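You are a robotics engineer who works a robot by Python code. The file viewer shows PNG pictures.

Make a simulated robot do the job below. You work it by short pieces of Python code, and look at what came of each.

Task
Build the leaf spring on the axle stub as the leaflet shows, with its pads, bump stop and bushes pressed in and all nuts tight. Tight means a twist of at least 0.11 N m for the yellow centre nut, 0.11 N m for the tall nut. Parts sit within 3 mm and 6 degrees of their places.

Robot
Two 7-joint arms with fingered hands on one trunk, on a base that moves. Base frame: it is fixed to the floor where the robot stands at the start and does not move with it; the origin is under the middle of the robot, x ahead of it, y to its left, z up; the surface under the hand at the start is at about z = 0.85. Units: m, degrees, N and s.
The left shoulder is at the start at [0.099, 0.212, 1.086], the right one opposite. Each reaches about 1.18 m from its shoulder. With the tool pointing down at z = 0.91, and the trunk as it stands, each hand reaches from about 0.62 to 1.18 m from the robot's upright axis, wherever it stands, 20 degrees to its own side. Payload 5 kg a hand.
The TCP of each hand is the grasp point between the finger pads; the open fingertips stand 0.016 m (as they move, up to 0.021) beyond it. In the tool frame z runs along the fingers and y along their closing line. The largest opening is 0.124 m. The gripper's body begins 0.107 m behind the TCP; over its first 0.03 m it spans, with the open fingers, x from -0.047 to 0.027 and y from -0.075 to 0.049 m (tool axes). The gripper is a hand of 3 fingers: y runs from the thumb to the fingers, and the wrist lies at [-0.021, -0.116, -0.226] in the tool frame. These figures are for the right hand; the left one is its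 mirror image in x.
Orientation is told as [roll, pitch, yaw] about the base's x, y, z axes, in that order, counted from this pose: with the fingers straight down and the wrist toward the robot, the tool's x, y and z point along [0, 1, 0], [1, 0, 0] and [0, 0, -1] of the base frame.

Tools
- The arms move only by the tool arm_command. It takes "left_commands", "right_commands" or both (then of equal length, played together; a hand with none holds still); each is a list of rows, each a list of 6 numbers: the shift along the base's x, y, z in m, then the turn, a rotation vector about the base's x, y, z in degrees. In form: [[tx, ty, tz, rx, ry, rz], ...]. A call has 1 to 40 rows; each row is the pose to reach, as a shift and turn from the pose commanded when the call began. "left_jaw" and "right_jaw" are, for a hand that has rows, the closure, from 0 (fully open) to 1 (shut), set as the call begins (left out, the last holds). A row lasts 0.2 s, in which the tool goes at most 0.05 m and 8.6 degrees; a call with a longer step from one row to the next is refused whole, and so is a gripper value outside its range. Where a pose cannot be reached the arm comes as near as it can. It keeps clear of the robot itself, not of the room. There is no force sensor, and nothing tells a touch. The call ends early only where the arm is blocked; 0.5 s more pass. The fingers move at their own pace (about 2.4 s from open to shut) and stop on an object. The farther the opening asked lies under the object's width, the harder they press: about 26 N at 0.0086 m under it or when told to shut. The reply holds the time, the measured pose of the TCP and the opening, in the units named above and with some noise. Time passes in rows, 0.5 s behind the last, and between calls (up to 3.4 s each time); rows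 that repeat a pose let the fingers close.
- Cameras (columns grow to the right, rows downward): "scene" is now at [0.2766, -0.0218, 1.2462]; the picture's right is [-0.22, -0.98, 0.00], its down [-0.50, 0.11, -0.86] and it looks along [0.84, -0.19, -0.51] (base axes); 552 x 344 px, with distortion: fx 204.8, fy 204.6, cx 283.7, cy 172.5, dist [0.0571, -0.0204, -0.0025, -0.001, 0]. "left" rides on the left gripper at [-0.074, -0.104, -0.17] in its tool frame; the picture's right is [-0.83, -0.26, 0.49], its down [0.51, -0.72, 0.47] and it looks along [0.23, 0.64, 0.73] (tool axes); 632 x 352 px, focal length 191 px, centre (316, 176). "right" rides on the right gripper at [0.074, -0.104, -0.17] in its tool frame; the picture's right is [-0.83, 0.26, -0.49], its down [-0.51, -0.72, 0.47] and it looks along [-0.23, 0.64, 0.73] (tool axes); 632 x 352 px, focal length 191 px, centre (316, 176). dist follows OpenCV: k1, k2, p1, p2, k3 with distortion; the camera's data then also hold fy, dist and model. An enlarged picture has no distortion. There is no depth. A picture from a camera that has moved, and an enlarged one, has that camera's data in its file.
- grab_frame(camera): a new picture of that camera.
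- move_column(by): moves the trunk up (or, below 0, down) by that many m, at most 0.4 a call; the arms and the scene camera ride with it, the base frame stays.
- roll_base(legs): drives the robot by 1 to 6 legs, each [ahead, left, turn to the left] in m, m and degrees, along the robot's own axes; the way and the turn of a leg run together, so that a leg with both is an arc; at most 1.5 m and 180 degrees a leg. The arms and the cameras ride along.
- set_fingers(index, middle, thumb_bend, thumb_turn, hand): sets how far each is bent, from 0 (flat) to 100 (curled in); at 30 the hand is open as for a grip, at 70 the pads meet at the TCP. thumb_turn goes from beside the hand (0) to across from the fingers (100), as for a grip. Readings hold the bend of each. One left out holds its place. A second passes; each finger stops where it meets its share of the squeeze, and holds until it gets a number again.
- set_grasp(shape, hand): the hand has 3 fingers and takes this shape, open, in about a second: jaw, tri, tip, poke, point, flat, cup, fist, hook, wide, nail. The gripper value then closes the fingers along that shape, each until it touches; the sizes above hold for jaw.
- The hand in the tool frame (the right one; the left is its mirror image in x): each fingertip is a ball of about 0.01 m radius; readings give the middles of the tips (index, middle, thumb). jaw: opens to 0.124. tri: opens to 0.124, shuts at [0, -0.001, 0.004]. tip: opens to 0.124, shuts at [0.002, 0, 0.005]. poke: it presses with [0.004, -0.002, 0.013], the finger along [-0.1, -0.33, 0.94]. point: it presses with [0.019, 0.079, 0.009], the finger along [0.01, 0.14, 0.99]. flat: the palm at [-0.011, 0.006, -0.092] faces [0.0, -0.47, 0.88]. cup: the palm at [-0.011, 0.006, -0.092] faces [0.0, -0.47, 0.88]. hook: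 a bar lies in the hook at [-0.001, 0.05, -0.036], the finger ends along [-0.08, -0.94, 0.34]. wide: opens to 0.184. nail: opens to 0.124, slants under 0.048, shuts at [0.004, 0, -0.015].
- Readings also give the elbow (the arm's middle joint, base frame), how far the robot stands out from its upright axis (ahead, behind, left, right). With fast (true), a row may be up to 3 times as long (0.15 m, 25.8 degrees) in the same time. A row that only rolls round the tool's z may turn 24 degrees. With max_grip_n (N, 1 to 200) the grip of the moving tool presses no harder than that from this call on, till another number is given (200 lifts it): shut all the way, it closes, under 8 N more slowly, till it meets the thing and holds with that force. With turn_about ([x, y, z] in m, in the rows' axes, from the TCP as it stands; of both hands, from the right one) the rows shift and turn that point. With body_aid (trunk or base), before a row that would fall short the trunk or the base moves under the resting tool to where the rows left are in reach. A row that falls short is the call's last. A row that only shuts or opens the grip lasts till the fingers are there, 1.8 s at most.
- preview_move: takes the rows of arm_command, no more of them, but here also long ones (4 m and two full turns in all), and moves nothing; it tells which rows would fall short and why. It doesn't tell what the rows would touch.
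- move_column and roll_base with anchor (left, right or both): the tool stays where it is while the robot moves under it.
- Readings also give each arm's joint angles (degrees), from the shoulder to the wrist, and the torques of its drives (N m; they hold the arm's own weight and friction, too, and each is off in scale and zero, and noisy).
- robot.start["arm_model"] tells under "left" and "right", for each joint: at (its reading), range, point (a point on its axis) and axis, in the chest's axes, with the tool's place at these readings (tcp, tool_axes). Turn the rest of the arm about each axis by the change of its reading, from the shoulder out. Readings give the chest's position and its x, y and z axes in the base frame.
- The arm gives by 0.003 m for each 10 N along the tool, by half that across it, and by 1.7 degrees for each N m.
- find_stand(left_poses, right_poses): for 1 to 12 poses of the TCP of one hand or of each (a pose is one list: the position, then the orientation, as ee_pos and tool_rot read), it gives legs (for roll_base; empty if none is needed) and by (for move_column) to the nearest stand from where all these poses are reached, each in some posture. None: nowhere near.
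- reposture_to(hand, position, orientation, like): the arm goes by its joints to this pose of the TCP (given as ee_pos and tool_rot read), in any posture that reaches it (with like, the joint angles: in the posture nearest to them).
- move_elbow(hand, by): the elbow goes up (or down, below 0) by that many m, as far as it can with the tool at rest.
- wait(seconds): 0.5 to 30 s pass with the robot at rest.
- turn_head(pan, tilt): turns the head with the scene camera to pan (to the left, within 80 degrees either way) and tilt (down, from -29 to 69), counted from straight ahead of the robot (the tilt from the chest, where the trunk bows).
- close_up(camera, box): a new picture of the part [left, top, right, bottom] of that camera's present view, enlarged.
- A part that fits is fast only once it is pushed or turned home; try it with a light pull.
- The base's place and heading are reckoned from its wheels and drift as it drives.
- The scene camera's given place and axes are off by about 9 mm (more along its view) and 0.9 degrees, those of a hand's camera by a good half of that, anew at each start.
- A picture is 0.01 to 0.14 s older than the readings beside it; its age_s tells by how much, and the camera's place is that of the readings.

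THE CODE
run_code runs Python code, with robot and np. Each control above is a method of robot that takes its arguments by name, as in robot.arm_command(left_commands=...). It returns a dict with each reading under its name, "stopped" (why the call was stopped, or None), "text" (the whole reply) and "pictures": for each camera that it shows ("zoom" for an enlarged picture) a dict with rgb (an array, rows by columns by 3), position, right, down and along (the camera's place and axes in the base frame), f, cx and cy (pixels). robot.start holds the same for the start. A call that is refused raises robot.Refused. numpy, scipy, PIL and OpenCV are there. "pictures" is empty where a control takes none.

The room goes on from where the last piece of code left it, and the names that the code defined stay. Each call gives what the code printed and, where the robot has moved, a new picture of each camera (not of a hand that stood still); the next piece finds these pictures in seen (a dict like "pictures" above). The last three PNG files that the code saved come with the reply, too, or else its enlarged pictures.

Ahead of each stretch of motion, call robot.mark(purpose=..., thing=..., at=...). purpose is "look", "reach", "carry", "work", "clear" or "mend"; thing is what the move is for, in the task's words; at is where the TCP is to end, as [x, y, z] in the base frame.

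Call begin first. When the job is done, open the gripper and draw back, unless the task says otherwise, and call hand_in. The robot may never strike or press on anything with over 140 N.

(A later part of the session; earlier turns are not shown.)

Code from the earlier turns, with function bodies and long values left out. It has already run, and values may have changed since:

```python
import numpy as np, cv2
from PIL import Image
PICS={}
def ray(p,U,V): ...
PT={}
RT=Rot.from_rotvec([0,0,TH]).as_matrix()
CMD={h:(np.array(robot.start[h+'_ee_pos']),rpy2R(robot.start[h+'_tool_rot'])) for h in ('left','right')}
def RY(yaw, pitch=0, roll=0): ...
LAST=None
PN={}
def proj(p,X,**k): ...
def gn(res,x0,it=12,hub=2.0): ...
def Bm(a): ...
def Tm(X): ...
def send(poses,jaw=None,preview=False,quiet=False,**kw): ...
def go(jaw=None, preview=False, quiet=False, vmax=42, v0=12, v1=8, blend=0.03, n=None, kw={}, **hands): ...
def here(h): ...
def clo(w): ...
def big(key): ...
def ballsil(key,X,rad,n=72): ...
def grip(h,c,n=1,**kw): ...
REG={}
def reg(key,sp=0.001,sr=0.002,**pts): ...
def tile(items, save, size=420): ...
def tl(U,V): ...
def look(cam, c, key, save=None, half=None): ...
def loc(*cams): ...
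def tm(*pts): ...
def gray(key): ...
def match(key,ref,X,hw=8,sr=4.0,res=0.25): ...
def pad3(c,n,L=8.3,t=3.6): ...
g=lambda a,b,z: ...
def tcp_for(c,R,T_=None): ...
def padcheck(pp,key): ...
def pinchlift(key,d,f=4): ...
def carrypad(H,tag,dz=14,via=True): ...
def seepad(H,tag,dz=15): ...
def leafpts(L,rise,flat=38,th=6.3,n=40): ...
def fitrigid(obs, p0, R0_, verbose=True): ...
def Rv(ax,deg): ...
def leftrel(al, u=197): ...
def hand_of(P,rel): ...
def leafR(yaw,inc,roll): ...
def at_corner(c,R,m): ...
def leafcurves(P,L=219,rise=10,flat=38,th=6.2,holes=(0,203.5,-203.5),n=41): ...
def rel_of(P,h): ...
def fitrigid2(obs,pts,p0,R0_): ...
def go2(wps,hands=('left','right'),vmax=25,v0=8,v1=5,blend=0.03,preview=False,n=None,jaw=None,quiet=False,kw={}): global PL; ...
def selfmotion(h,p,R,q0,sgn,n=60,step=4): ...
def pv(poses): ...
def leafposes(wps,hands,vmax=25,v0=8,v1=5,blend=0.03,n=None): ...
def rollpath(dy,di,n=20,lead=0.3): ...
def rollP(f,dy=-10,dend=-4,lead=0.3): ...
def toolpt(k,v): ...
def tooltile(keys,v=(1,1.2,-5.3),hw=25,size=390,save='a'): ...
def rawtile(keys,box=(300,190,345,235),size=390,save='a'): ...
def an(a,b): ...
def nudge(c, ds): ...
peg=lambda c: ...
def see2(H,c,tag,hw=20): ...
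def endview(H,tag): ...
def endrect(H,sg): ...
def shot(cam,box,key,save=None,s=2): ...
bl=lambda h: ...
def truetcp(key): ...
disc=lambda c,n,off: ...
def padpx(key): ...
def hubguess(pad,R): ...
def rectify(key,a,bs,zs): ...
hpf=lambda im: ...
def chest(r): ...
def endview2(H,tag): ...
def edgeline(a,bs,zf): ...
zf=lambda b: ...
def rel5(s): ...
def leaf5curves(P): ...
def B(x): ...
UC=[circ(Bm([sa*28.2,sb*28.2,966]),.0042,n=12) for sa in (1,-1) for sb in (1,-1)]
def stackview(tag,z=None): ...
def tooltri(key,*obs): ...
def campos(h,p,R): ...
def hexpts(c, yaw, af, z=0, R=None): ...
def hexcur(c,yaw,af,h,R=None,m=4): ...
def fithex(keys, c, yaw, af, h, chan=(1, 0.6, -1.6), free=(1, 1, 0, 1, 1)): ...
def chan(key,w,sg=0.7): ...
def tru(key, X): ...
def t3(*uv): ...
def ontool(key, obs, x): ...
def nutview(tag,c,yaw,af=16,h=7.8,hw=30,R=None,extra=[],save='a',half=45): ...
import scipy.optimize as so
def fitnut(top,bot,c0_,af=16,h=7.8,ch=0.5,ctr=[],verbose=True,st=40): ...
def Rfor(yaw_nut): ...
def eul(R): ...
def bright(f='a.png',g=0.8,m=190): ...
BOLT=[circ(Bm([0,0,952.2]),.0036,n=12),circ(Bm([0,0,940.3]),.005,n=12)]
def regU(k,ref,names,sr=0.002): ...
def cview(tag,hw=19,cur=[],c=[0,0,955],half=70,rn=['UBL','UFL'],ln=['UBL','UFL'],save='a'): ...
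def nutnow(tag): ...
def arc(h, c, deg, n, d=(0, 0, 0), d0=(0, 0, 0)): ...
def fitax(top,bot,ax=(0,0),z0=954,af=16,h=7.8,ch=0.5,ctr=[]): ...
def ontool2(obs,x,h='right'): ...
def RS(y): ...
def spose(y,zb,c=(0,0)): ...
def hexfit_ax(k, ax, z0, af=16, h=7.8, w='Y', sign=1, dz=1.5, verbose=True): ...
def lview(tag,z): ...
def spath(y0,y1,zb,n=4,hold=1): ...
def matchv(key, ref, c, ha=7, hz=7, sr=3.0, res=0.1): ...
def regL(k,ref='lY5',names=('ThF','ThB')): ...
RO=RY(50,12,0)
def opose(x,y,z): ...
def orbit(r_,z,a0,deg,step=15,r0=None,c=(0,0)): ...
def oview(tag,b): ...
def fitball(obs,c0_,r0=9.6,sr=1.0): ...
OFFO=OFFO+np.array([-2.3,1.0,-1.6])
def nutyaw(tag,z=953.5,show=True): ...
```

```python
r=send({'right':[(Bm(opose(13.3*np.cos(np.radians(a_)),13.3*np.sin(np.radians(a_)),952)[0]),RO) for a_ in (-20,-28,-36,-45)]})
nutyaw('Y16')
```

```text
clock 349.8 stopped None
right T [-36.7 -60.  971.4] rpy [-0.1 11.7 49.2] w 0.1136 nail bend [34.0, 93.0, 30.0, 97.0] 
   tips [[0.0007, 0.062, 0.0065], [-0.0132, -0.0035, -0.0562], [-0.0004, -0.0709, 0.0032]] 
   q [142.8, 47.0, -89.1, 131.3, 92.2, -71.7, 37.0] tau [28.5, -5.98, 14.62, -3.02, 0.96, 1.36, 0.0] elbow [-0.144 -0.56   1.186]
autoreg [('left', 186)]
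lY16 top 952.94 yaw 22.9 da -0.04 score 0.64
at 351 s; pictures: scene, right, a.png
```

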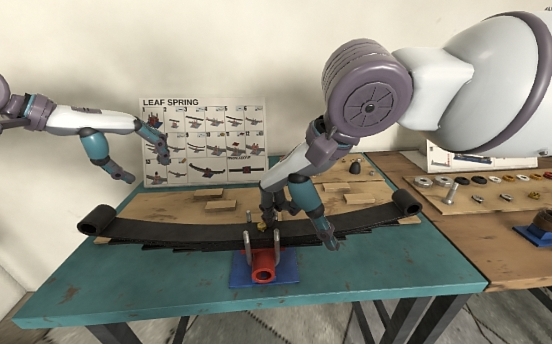

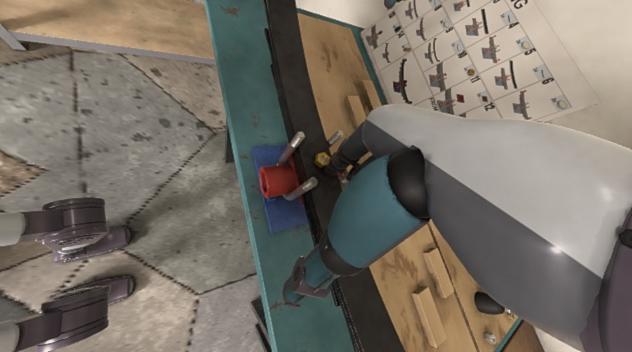

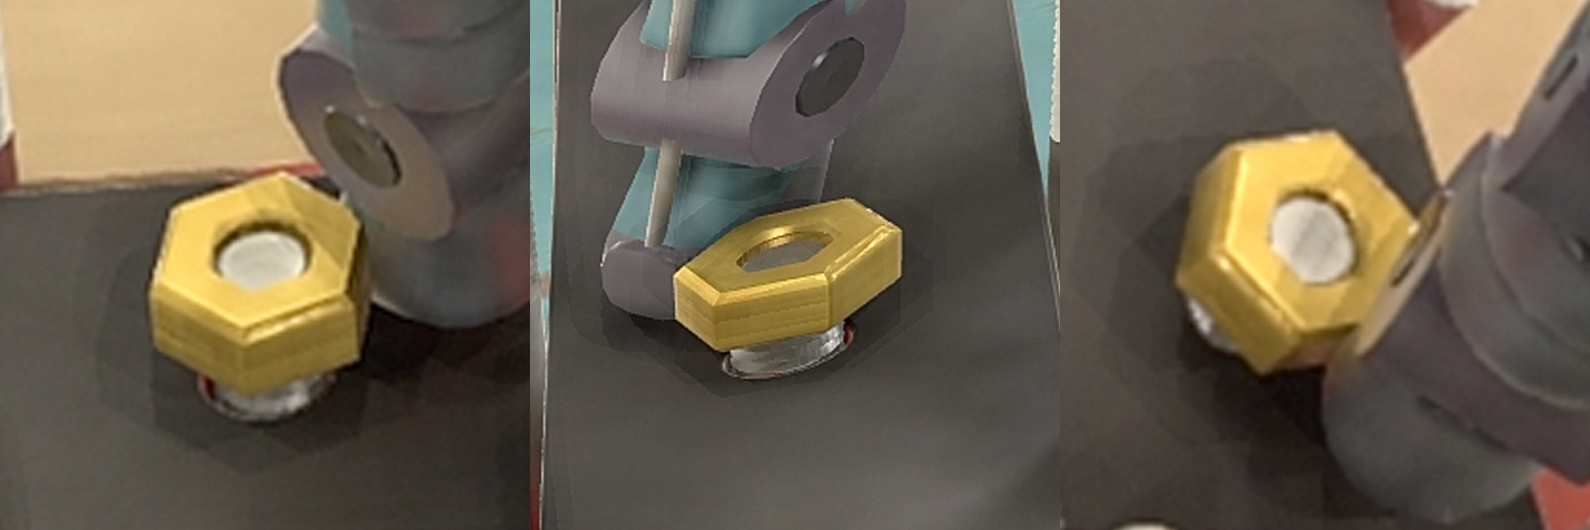

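```python
shot('scene',[136,92,272,192],'leafl'); Image.fromarray(big('leafl')).save('a.png')
shot('right',[360,0,610,140],'leafr'); Image.fromarray(big('leafr')).save('b.png')
print([k for k in PICS if 'lf' in k.lower() or 'leaf' in k.lower()])
```

```text
['lF2', 'leafl', 'leafr']
at 353 s; pictures: a.png, b.png
```

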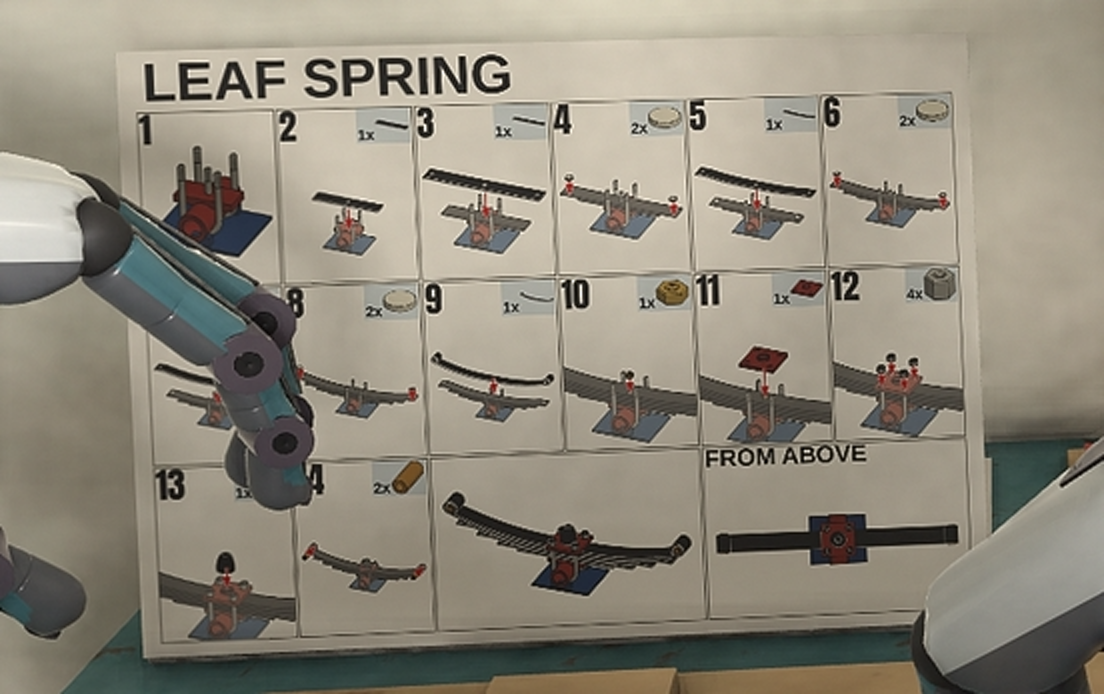

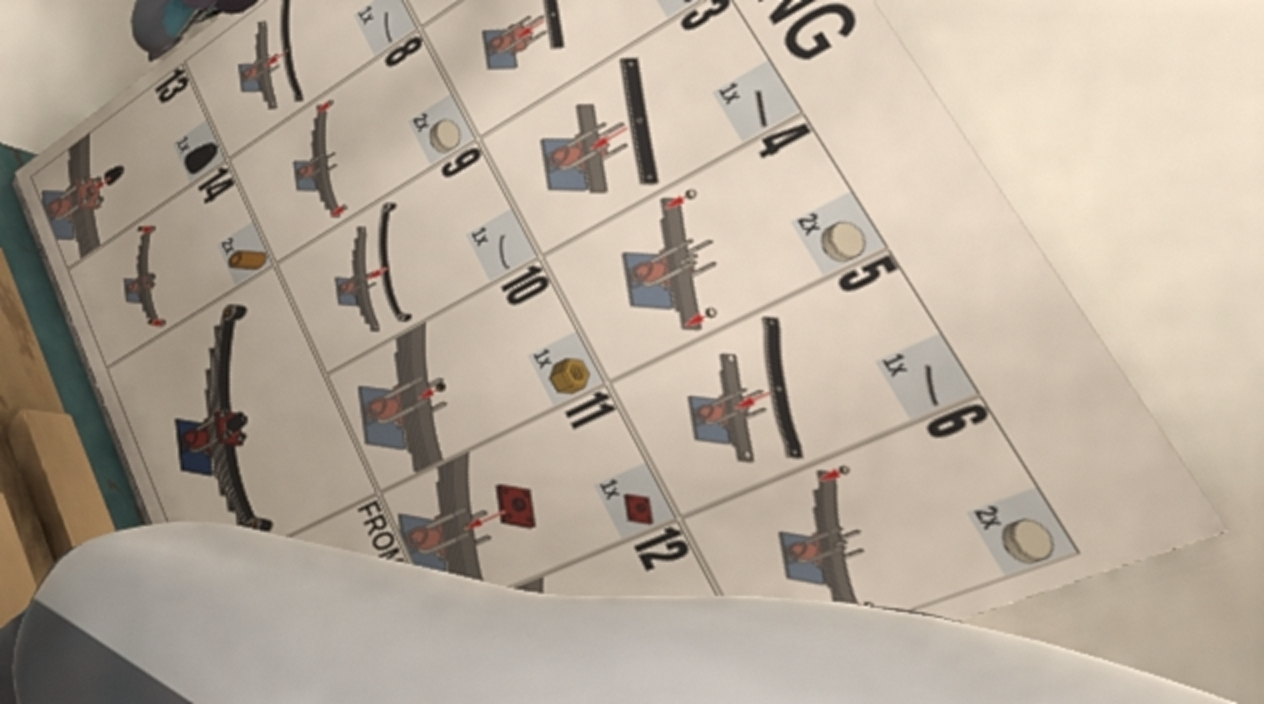

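```python
NAIL=np.array([4.0,-0.3,-4.6]); OFFR=np.array([-1.0,0.5,-1.5])
def RS(y): return RY(y,-4,0)
def spose(y,zn,c=(0,0)): R=RS(y); return tcp_for([c[0],c[1],zn],R,NAIL)+OFFR,R
robot.mark(purpose='reach',thing='yellow centre nut',at=list(Bm(spose(104,951)[0])))
r=go(right=[opose(13,-13,960),opose(12,-12,984)],vmax=16,v0=8,v1=14,blend=0.004,quiet=True)
p1,R1_=spose(104,985)
r=go(right=[(p1+[0,-8,8],RS(100)),(p1,R1_)],jaw={'right':clo(26)},n=9,kw=dict(max_grip_n=200),quiet=True)
r=go(right=[spose(104,958)],vmax=14,v0=10,v1=5)
def sview(tag,c=[0,0,955],hw=42,cur=None,rn=['UBL','UFL','UFR'],half=70):
    c=np.array(c,float); loc('scene'); look('scene',c,'s'+tag); look('left',c,'l'+tag); look('right',c,'r'+tag,half=half); regL('l'+tag)
    pts={}
    for n in ['UBL','UFL','UFR','UBR']:
        m=match('s'+tag,'sY13',PT[n],hw=4.5)
        if m and m[1]>0.8: pts[n]=m[0]
    if len(pts)>=2: REG.pop(PICS['s'+tag]['pose'],None); reg('s'+tag,sp=0.002,**pts)
    tile([(k+tag,c,hw,UC+BOLT if cur is None else cur) for k in 'slr'],'a',size=530); bright()
sview('Y17')
```

```text
clock 357.9 stopped None
right T [  2.5   1.9 953.2] rpy [  0.2  -4.1 103.9] w 0.027 nail bend [71.0, 93.0, 50.0, 100.0] 
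   tips [[0.0048, 0.0224, -0.0152], [-0.0132, -0.0035, -0.0562], [0.0027, -0.0242, -0.0165]] 
   q [126.0, 41.8, -78.5, 115.7, 116.3, -64.9, -33.1] tau [34.15, 0.07, 15.29, -1.9, 0.74, 0.98, 0.18] elbow [-0.101 -0.528  1.087]
autoreg [('scene', 65)]
reg sY17 [ 1.8 -0.6 -0.5 -0.2 -0.4  0. ] res 0.7
at 358 s; pictures: scene, right, a.png
```

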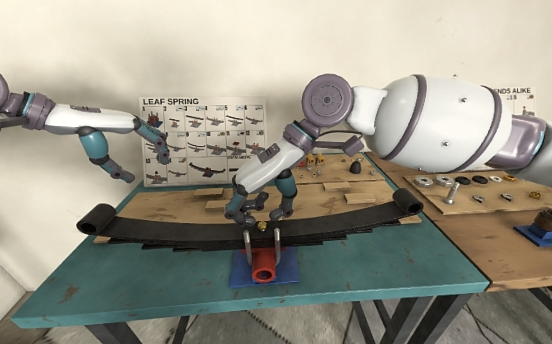

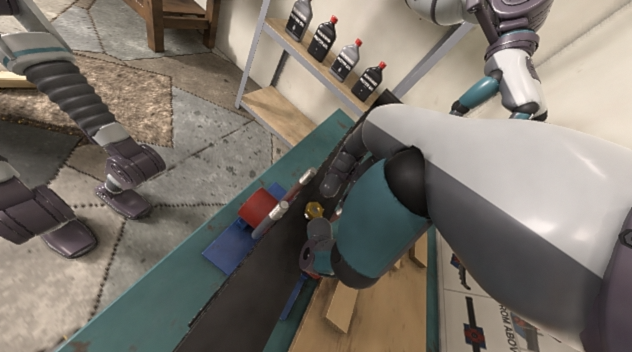

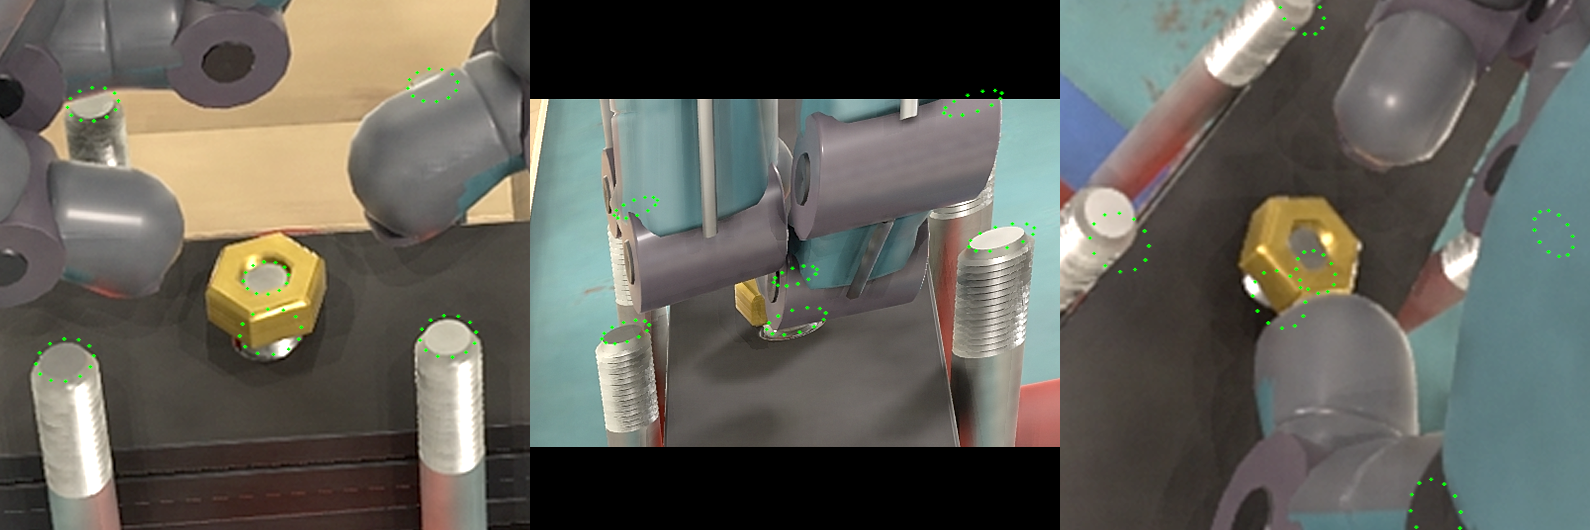

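```python
obI=[tl(*u) for u in [(183,225),(170,270),(150,292),(165,180),(1334,105),(1345,145),(1385,165),(1432,152),(1470,85)]]
obT=[tl(*u) for u in [(349,165),(360,120),(362,205),(420,232),(1255,355),(1275,315),(1335,293),(1395,315),(1415,370)]]
reg('rY17',sp=0.003,UFL=tl(1292,8)[1:],UFR=tl(1107,212)[1:],CB=tl(1303,247)[1:])
bI=fitball(obI,[0,20,968.],9.6,0.3); bT=fitball(obT,[0,-20,968.],11,0.3)
print(tru('rY17',Bm(bI)),tru('rY17',Bm(bT)),'true',truetcp('rY17').round(1),'cmd',here('right')[0].round(1))
hexfit_ax('sY17',(0,0),953.5)
```

```text
reg rY17 [ 2.1 -4.7  2.   0.   0.   1.6] res 10.3
ball [ -3.9  23.1 969.1  11.1] res 1.55
ball [ 10.2 -24.9 966.7  11.3] res 0.7
[  2.5  28.3 -11.4] [  0.3 -21.7 -12.6] true [  5.   -3.  955.7] cmd [  2.7   2.1 951.9]
sY17 top 953.99 yaw 16.3 da -0.96 score 0.70
at 358 s; pictures: none, as the robot has not moved
```

```python
REG.pop(PICS['rY17']['pose'],None); PN.pop(PICS['rY17']['pose'],None)
tile([('rY17',[-5,0,960],55,UC+BOLT),('sY17',[0,0,960],55,UC+BOLT)],'a',size=780); bright()
```

```text
at 358 s; pictures: a.png
```

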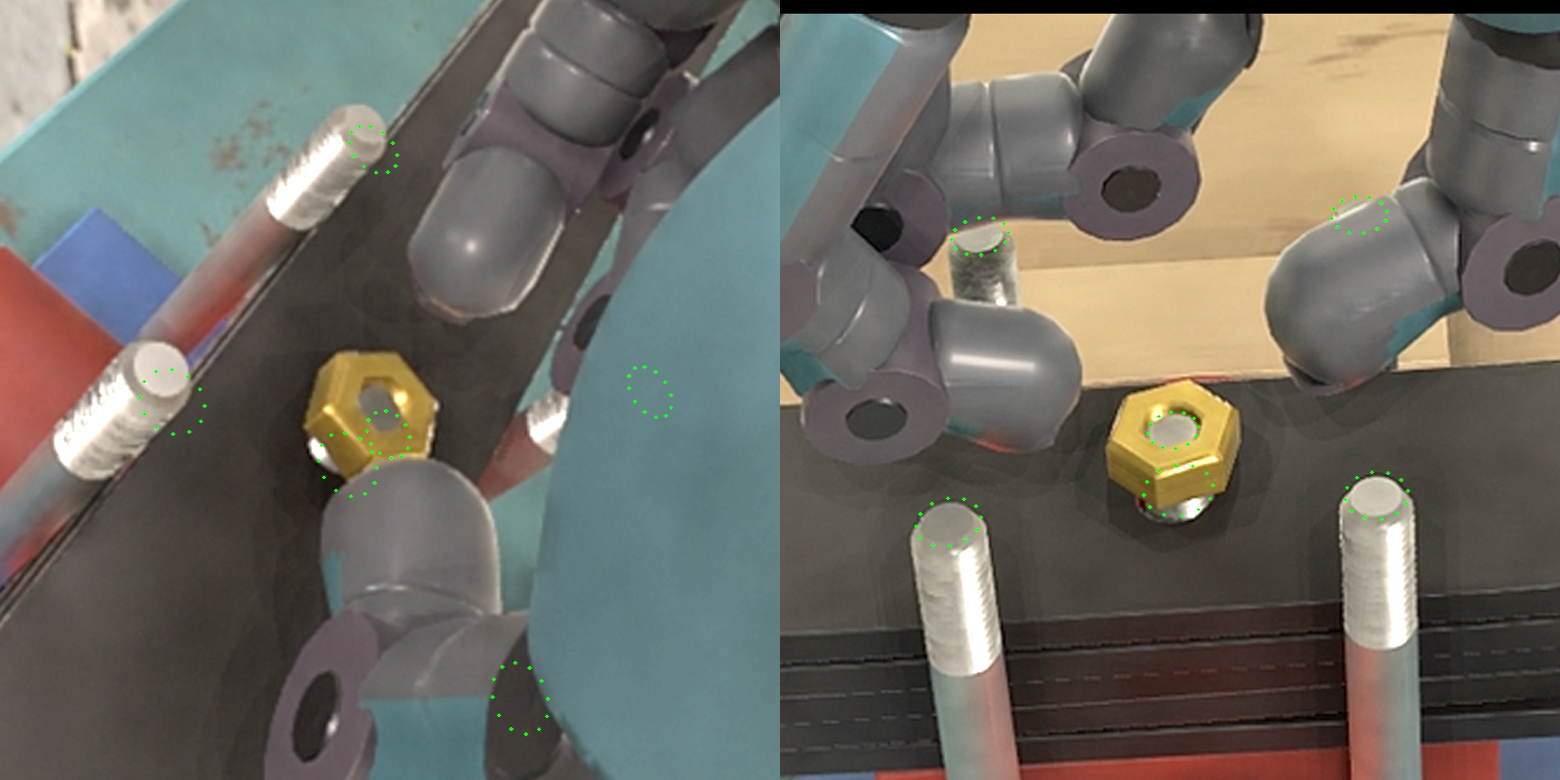

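```python
PT['YT']=Bm([0,0,953.8])
reg('rY17',sp=0.004,UFL=tl(362,126)[1:],UFR=tl(161,369)[1:],YT=tl(379,398)[1:])
obI=[tl(*u) for u in [(1081,372),(1066,325),(1030,307),(1062,425),(1040,448),(408,250),(418,287),(470,316),(517,303),(415,222)]]
obT=[tl(*u) for u in [(1266,305),(1278,262),(1280,352),(1370,373),(321,530),(335,497),(375,462),(420,460),(470,485),(495,530)]]
bI=fitball(obI,[0,20,968.],9.6,0.3); bT=fitball(obT,[0,-20,968.],11,0.3)
print(tru('rY17',Bm(bI)),tru('rY17',Bm(bT)),'true',truetcp('rY17').round(1),'cmd',here('right')[0].round(1))
tile([(k,[0,0,960],45,UC+[ballsil(k,Bm(bI),.0096,24),ballsil(k,Bm(bT),.011,24)]) for k in ['rY17','sY17']],'a',size=780); bright()
```

```text
reg rY17 [ 2.2 -4.5  1.3 -0.6 -0.  -0.3] res 1.5
ball [ -3.2  21.6 967.5   9.8] res 0.89
ball [ 10.4 -24.8 965.8  11.1] res 0.58
[  2.5  26.7 -10.7] [  0.4 -21.7 -12.4] true [  5.4  -2.9 954.9] cmd [  2.7   2.1 951.9]
at 358 s; pictures: a.png
```

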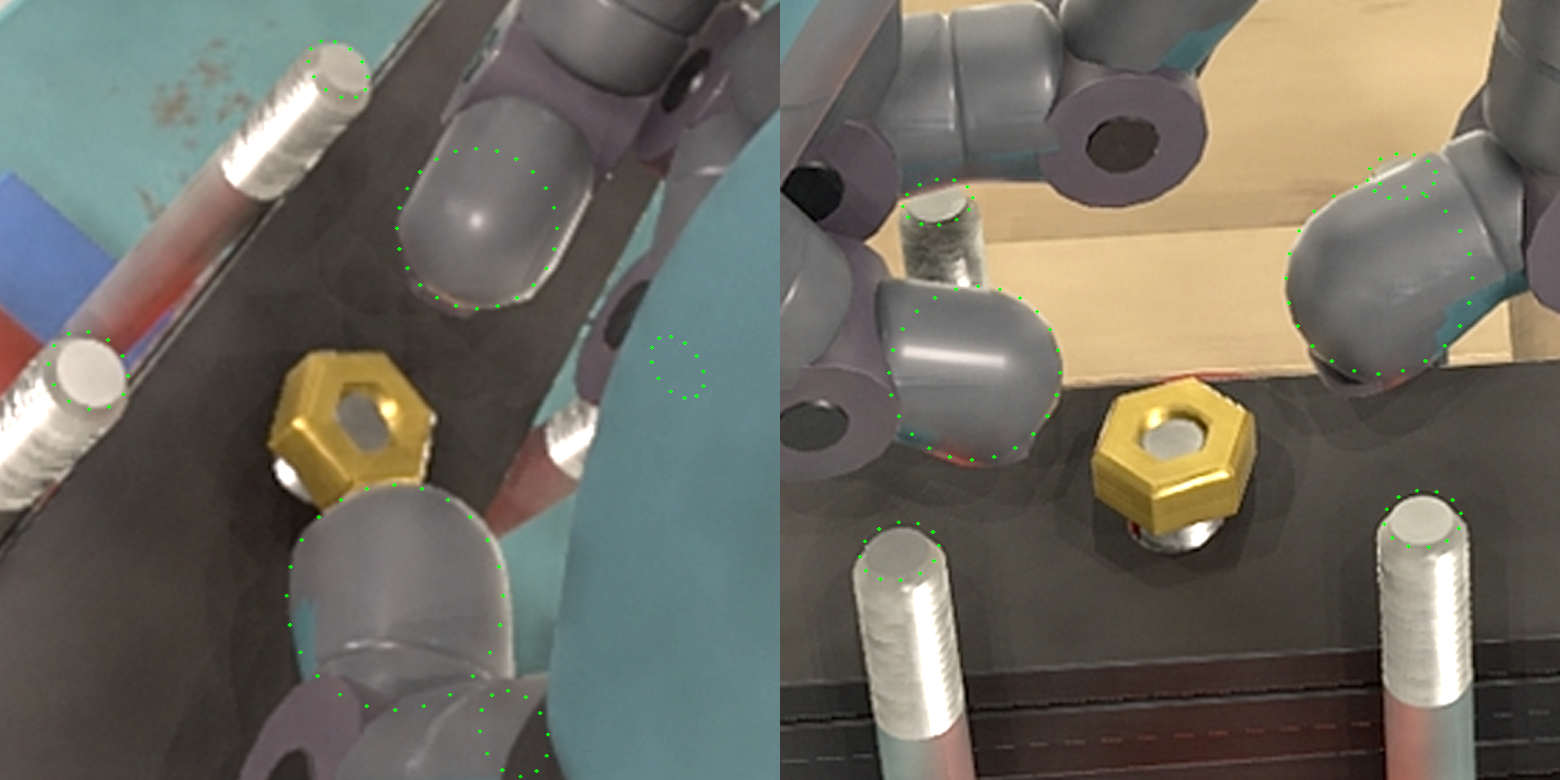

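```python
tile([('sY17',[0,25,965],35,UC),('lY17',[0,25,965],35,UC)],'a',size=780); bright()
```

```text
at 358 s; pictures: a.png
```

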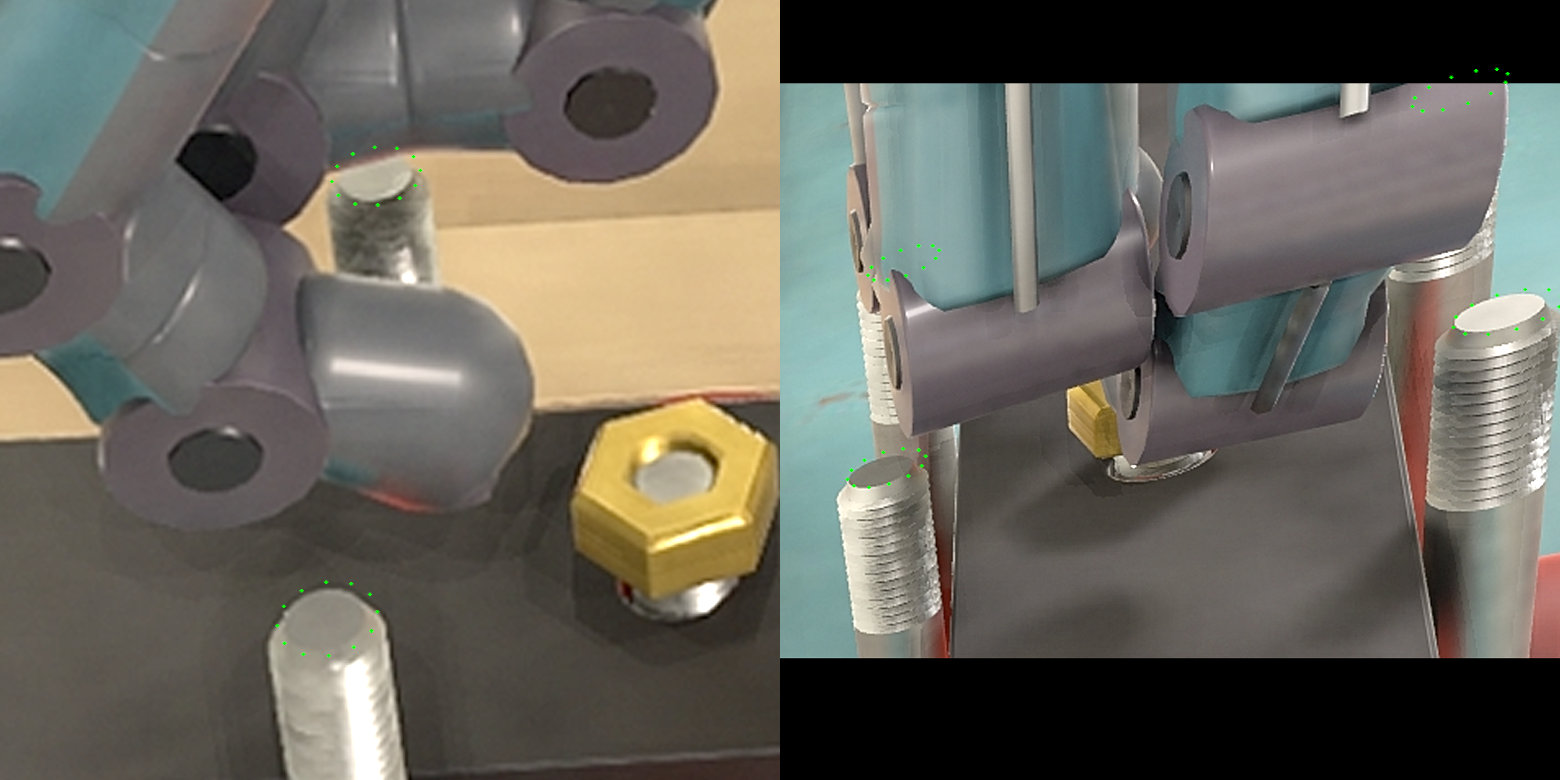

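```python
REG.pop(PICS['lY17']['pose'],None); oS=tl(216,460); oL=tl(1130,392); oL2=tl(1385,340)
reg('lY17',sp=0.002,sr=0.005,UBL=tl(881,471)[1:],UFL=tl(1499,314)[1:])
xt=(CMD['right'][1][:,0])@RT
def rayT(o): C,d=ray(*o); return Tm(C),d@RT/np.linalg.norm(d)
def res(x):
    o=[]
    for ob_,s_ in ((oS,1),(oL,-1)):
        C,d=rayT(ob_); D=x+s_*11.7*xt-C; o.append(D-(D@d)*d)
    return np.concatenate(o)
s=so.least_squares(res,[0,40,975.]); print(s.x.round(1),s.fun.round(2))
Rt=RT.T@CMD['right'][1]; print('TCP from hub',(s.x-Rt@[4.3,43.4,-19.5]).round(1), 'cmd',here('right')[0].round(1))
```

```text
reg lY17 [ 1.1  0.1 -0.5  1.9  0.5  3.2] res 0.3
[ -8.2  40.  976.9] [ 0.12 -0.07  0.11 -0.12  0.07 -0.11]
TCP from hub [  6.1   0.4 954.4] cmd [  2.7   2.1 951.9]
at 358 s; pictures: none, as the robot has not moved
```

```python
OFFR=np.array([-2.8,1.5,-1.8])
r=go(right=[spose(104,950.5)],vmax=5,v0=4,v1=3,quiet=True)
r=grip('right',1.0,n=3,max_grip_n=200)
def nview(tag,z,show=True):
    sview(tag,hw=26,cur=BOLT[:0]); return hexfit_ax('s'+tag,(0,0),z)
nview('Y18',953.8)
```

```text
clock 360.7 stopped None
right T [  1.1   4.1 945.2] rpy [  0.2  -4.1 103.8] w 0.0094 nail bend [74.0, 96.0, 50.0, 100.0] 
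   tips [[0.0053, 0.0149, -0.0137], [-0.0128, -0.0037, -0.0631], [0.0026, -0.0168, -0.0175]] 
   q [125.4, 41.7, -78.7, 116.0, 115.5, -64.5, -32.9] tau [33.92, 1.28, 14.58, -1.89, 0.2, 0.38, 0.13] elbow [-0.104 -0.528  1.086]
autoreg [('scene', 70)]
reg sY18 [ 1.8 -0.6 -0.5 -0.2 -0.3  0. ] res 0.7
sY18 top 953.02 yaw 16.9 da 0.04 score 0.63
at 361 s; pictures: scene, right, a.png
```

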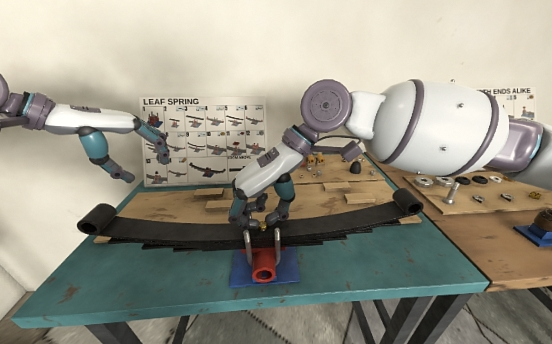

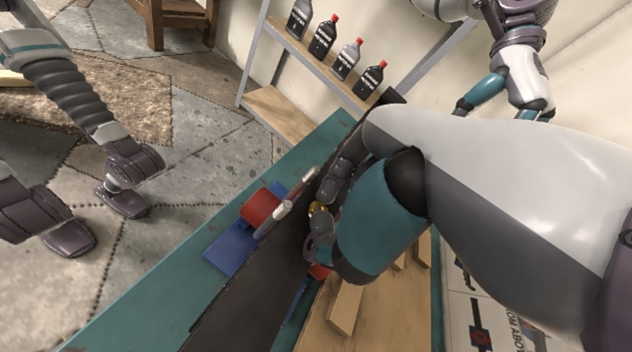

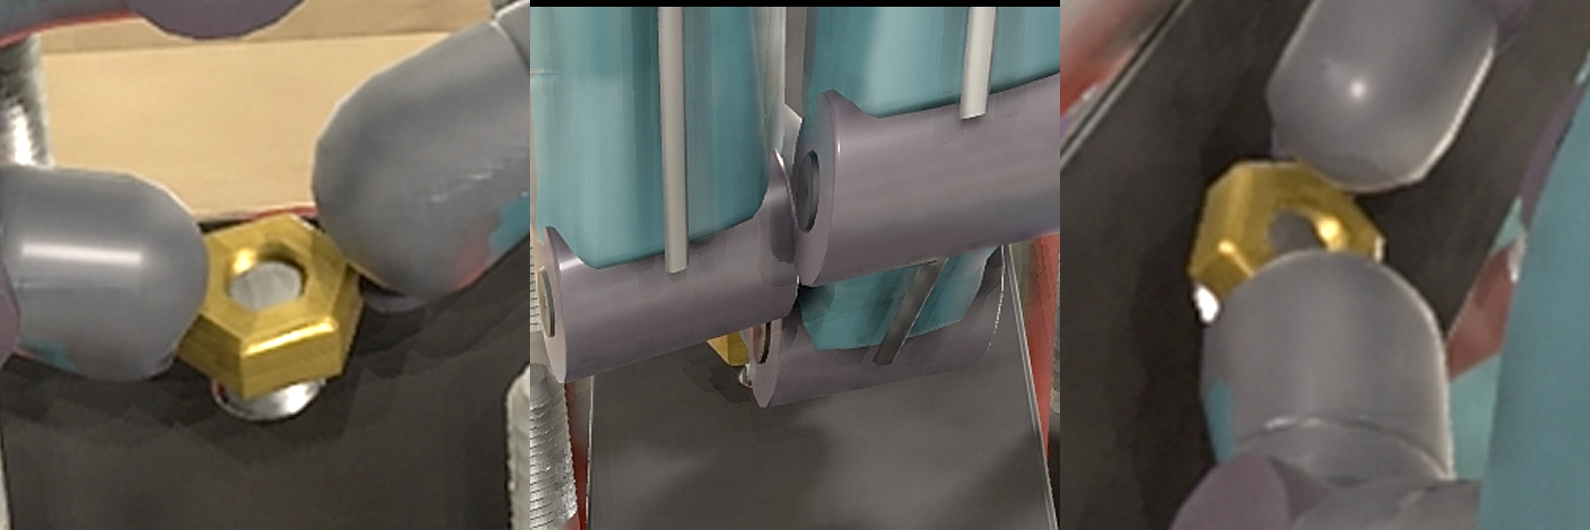

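```python
def spath(y0,y1,zn,n=4,hold=1):
    return [(Bm(p),R) for p,R in [spose(y0,zn)]*hold+[spose(y,zn) for y in np.linspace(y0,y1,n+1)[1:]]]
robot.mark(purpose='work',thing='yellow centre nut',at=list(Bm(spose(72,950.5)[0])))
r=send({'right':spath(104,72,950.5,hold=0)})
nview('Y19',953.5)
```

```text
clock 362.2 stopped None
right T [  3.   -0.  946.2] rpy [ 0.2 -4.1 72.1] w 0.0091 nail bend [74.0, 99.0, 50.0, 100.0] 
   tips [[0.0055, 0.0139, -0.0133], [-0.0118, -0.0027, -0.0673], [0.0026, -0.0168, -0.0175]] 
   q [131.8, 46.6, -84.9, 126.7, 92.2, -54.3, 9.8] tau [30.66, -1.96, 14.02, -0.02, 0.65, 0.74, 0.09] elbow [-0.129 -0.555  1.117]
autoreg [('scene', 59)]
reg sY19 [ 2.1 -0.9 -0.8 -0.1 -0.3  0.6] res 0.8
sY19 top 952.92 yaw 49.1 da 0.00 score 0.61
at 362 s; pictures: scene, right, a.png
```

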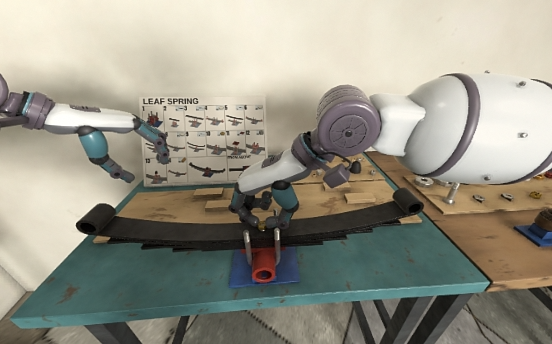

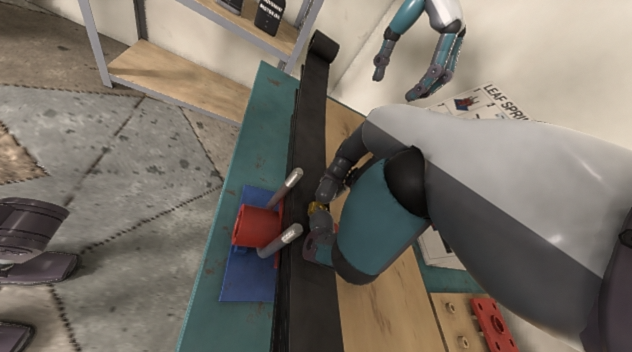

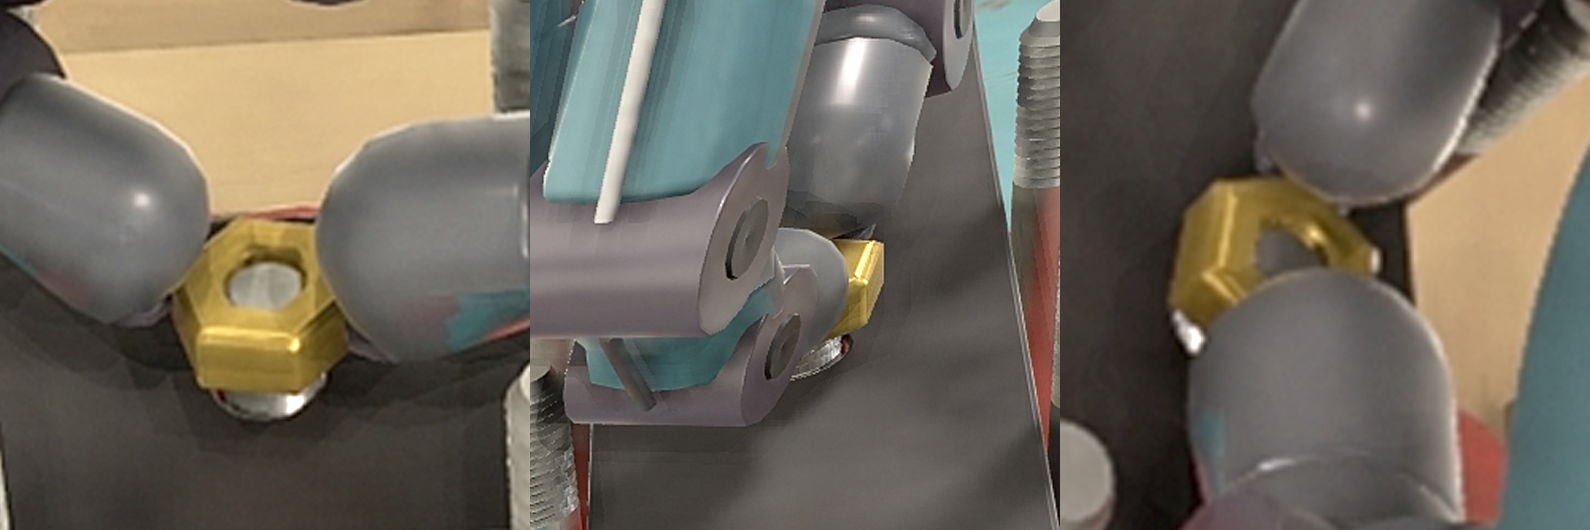

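```python
def nmeas(tag,z):
    k='s'+tag; look('scene',[0,0,955],k); pts={}
    for n in ['UFL','UFR']:
        m=match(k,'sY13',PT[n],hw=4.5)
        if m and m[1]>0.8: pts[n]=m[0]
    if pts:
        p=PICS[k]; res=lambda x: np.concatenate([(proj(k,PT[n],pn=x)-uv)/1.0 for n,uv in pts.items()]+[(x-PN[PICS['sY19']['pose']])/([.002]*3+[.002]*3)])
        PN[p['pose']]=gn(res,np.zeros(6),4).x
    return hexfit_ax(k,(0,0),z,verbose=False,dz=1.0)
NS=[0]; LOG=[]
def stroke(zn,y0=105,y1=71,w=17,hold=1,meas=True,z=None):
    NS[0]+=1; t0=LAST['clock']
    r=send({'right':spath(y1,y0,zn)},{'right':clo(w)},quiet=True); a_=nmeas('S%da'%NS[0],z) if meas else (0,0); w0=r['right_gripper_width']
    r=send({'right':spath(y0,y1,zn,hold=hold)},{'right':1.0},quiet=True); b_=nmeas('S%db'%NS[0],z) if meas else (0,0)
    LOG.append((a_,b_)); print(NS[0],'open z %.2f yaw %.0f | turned z %.2f yaw %.0f'%(*a_,*b_),'w',w0,r['right_gripper_width'],'t %.1f'%(r['clock']-t0),'q',np.round(r['right_joint angles']),r['stopped'])
    return b_
for i in range(3): stroke(950.3,z=953)
tile([('sS%d%s'%(i,j),[0,0,955],26,[]) for i in (1,2,3) for j in 'ab'][:4],'a',size=400); bright()
```

```text
1 open z 952.87 yaw 46 | turned z 953.32 yaw 40 w 0.0179 0.0109 t 3.4 q [132.  47. -86. 127.  91. -54.  12.] None
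2 open z 953.24 yaw 38 | turned z 952.92 yaw 3 w 0.0172 0.0104 t 4.1 q [134.  47. -87. 127.  92. -53.  12.] None
3 open z 952.73 yaw 59 | turned z 953.12 yaw 40 w 0.0164 0.0104 t 4.0 q [134.  47. -88. 127.  92. -52.  11.] None
at 374 s; pictures: scene, a.png
```

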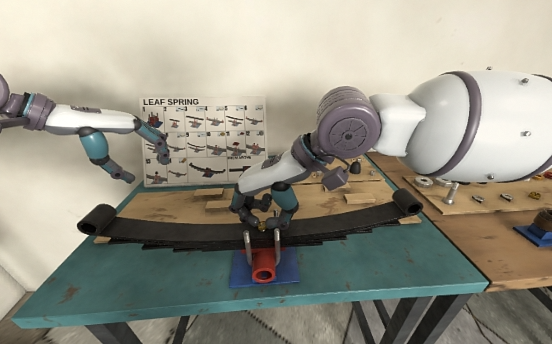

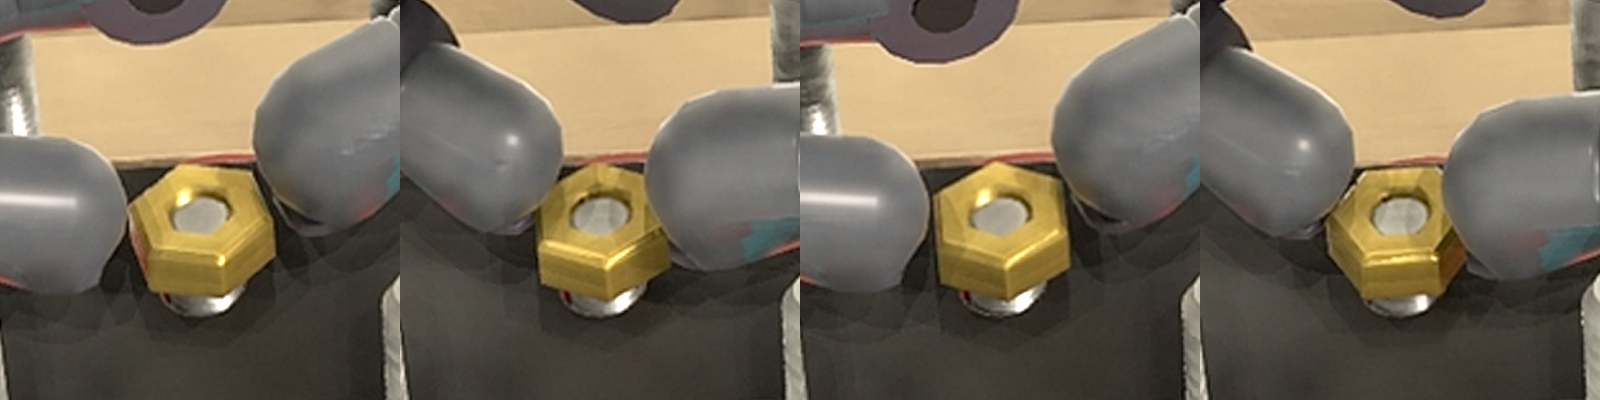

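```python
for i in range(3): stroke(950.3,z=953,hold=5,w=16)
tile([('sS%d%s'%(i,j),[0,0,955],26,[]) for i in (5,6) for j in 'ab'][:4],'a',size=400); bright()
```

```text
4 open z 952.58 yaw 37 | turned z 952.67 yaw 2 w 0.0165 0.0106 t 4.9 q [135.  47. -88. 127.  92. -52.  11.] None
5 open z 952.33 yaw 2 | turned z 952.35 yaw 42 w 0.0171 0.0107 t 4.8 q [135.  47. -89. 127.  92. -52.  11.] None
6 open z 952.39 yaw 42 | turned z 954.31 yaw 10 w 0.0153 0.0101 t 4.8 q [136.  47. -90. 127.  92. -51.  12.] None
at 388 s; pictures: scene, a.png
```

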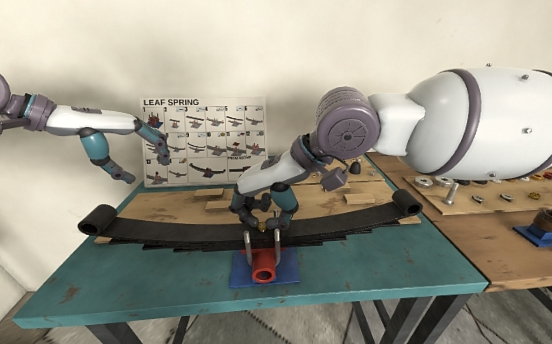

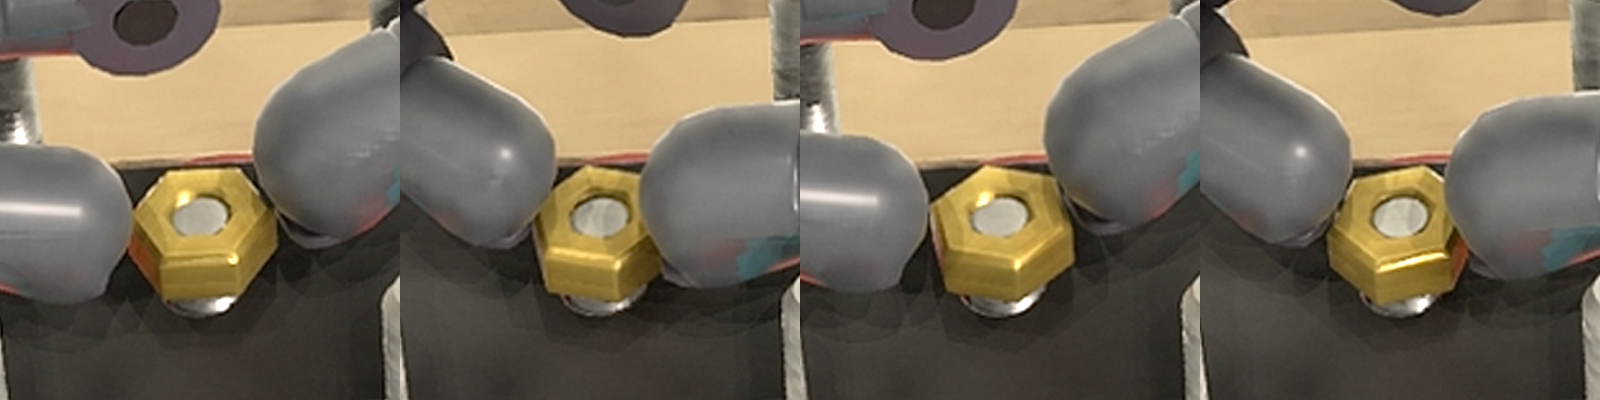

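```python
ZN=[952.25]
def strokes(n,hold=2,zmin=942.0,**k):
    for i in range(n):
        b_=stroke(max(ZN[0]-2.7,zmin),z=ZN[0],hold=hold,w=16.5,**k)
        zo=LOG[-1][0][0]
        ZN[0]=ZN[0]-0.11+0.3*np.clip(zo-ZN[0],-.5,.5)
        if LAST['stopped']: break
strokes(12)
tile([('sS%d%s'%(i,j),[0,0,955],26,[]) for i in (NS[0]-1,NS[0]) for j in 'ab'],'a',size=400); bright(); print(ZN)
```

```text
7 open z 953.56 yaw 8 | turned z 952.25 yaw 45 w 0.0168 0.0096 t 4.3 q [137.  47. -92. 127.  92. -50.  11.] None
8 open z 952.12 yaw 45 | turned z 952.93 yaw 42 w 0.0178 0.0131 t 4.0 q [138.  47. -92. 127.  93. -49.  12.] None
9 open z 952.05 yaw 39 | turned z 954.02 yaw 6 w 0.0156 0.0103 t 4.0 q [139.  47. -93. 127.  94. -49.  11.] None
10 open z 952.24 yaw 5 | turned z 952.89 yaw 0 w 0.017 0.0087 t 4.2 q [140.  47. -94. 127.  94. -49.  11.] None
11 open z 951.90 yaw 32 | turned z 953.20 yaw 1 w 0.0162 0.0106 t 4.5 q [140.  47. -95. 127.  93. -48.  11.] None
12 open z 951.74 yaw 3 | turned z 952.34 yaw 40 w 0.0163 0.0105 t 4.2 q [142.  47. -97. 127.  95. -47.  11.] None
13 open z 951.69 yaw 39 | turned z 952.09 yaw 7 w 0.0166 0.0116 t 4.0 q [144.  46. -98. 127.  95. -46.  11.] None
14 open z 952.11 yaw 6 | turned z 951.58 yaw 45 w 0.0168 0.0098 t 4.0 q [144.  46. -99. 127.  95. -45.  11.] None
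15 open z 951.46 yaw 43 | turned z 951.70 yaw 40 w 0.0168 0.0107 t 4.2 q [145.  46. -99. 127.  96. -45.  11.] None
16 open z 951.50 yaw 39 | turned z 952.44 yaw 4 w 0.0167 0.0106 t 4.2 q [ 146.   46. -100.  127.   96.  -44.   11.] None
17 open z 951.31 yaw 8 | turned z 950.95 yaw 44 w 0.0163 0.0098 t 4.2 q [ 147.   46. -102.  127.   96.  -44.   11.] None
18 open z 951.09 yaw 46 | turned z 951.24 yaw 39 w 0.0168 0.0108 t 4.2 q [ 148.   46. -103.  127.   98.  -43.   10.] None
[np.float64(951.0837499999997)]
at 438 s; pictures: scene, a.png
```

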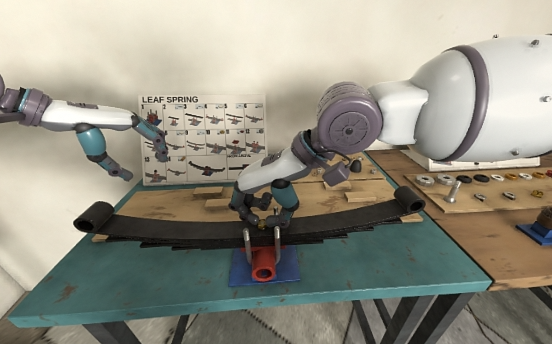

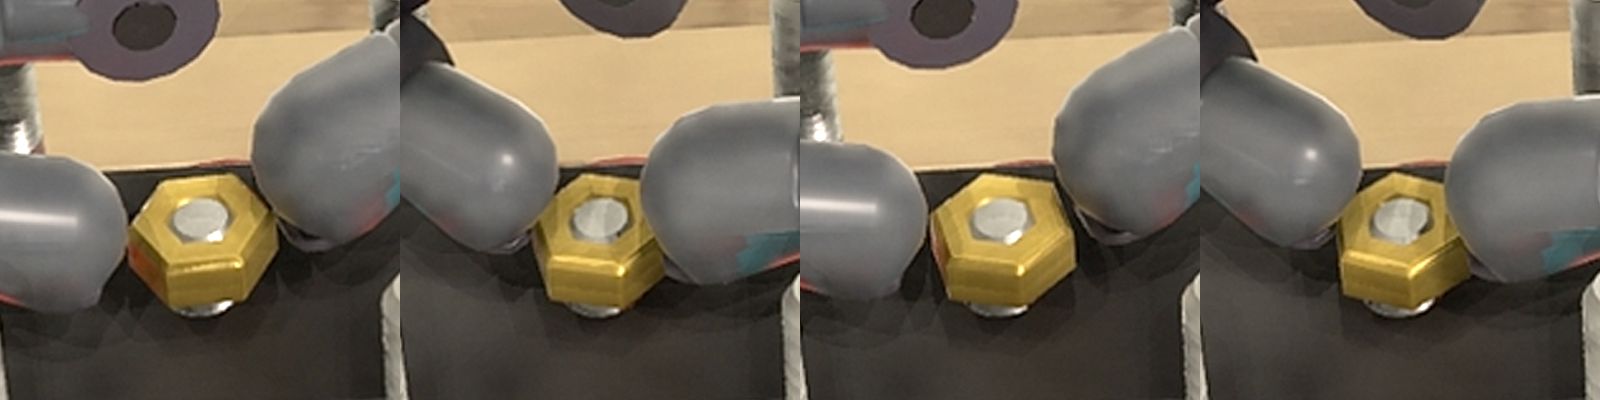

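```python
look('left',[0,0,960],'lW1',half=45); look('right',[0,0,960],'rW1',half=80); look('scene',[0,0,960],'sW1',half=36)
tile([(k+'W1',[0,0,958],58,[]) for k in 'lr'],'a',size=790); bright()
tile([('sW1',[0,0,958],58,[]),('sS18a',[0,0,958],58,[])],'b',size=790); bright('b.png')
print(LAST['text'])
```

```text
clock: 438.2
left_ee_pos: [0.9049, 0.1944, 1.0161]
left_tool_rot: [0.0, -15.2, -72.8]
left_gripper_width: 0.0568
left_shape: jaw
left_bend: [51.0, 52.0, 50.0, 100.0]
left_fingertips: [[-0.0089, 0.0384, 0.0045], [0.0162, 0.0363, 0.0048], [-0.0001, -0.039, 0.0032]]
left_joint angles: [-22.7, 105.5, 70.0, 110.4, 116.4, -46.0, -19.8]
left_joint torques: [25.72, 12.99, 15.51, -1.98, 0.54, 1.45, 0.17]
left_elbow: [0.6162, 0.719, 1.1484]
right_ee_pos: [0.6647, 0.0022, 0.9441]
right_tool_rot: [0.3, -4.0, 48.3]
right_gripper_width: 0.0108
right_shape: nail
right_bend: [74.0, 96.0, 50.0, 100.0]
right_fingertips: [[0.0052, 0.0134, -0.015], [-0.0112, -0.004, -0.0623], [0.0015, -0.018, -0.017]]
right_joint angles: [148.4, 45.9, -102.7, 127.1, 97.6, -43.1, 10.1]
right_joint torques: [28.19, -4.64, 13.85, -3.44, 0.17, 0.89, 0.16]
right_elbow: [0.3144, -0.4508, 1.2011]
right joints allow a turn about the tool's z of: [160.0, -190.0]
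trunk travel left (down, up): [-0.268, 0.295]
robot x, y, heading: [0.1254, 0.2084, -23.3]
stands out: [0.786, 0.298, 0.748, 0.614]
chest position: [0.2045, 0.1748, 1.0896]
chest axes: [[0.7363, -0.3192, -0.5966], [0.3977, 0.9175, 0.0], [0.5474, -0.2372, 0.8025]]
head pan, tilt: [-4.0, 31.0]
at 438 s; pictures: a.png, b.png
```

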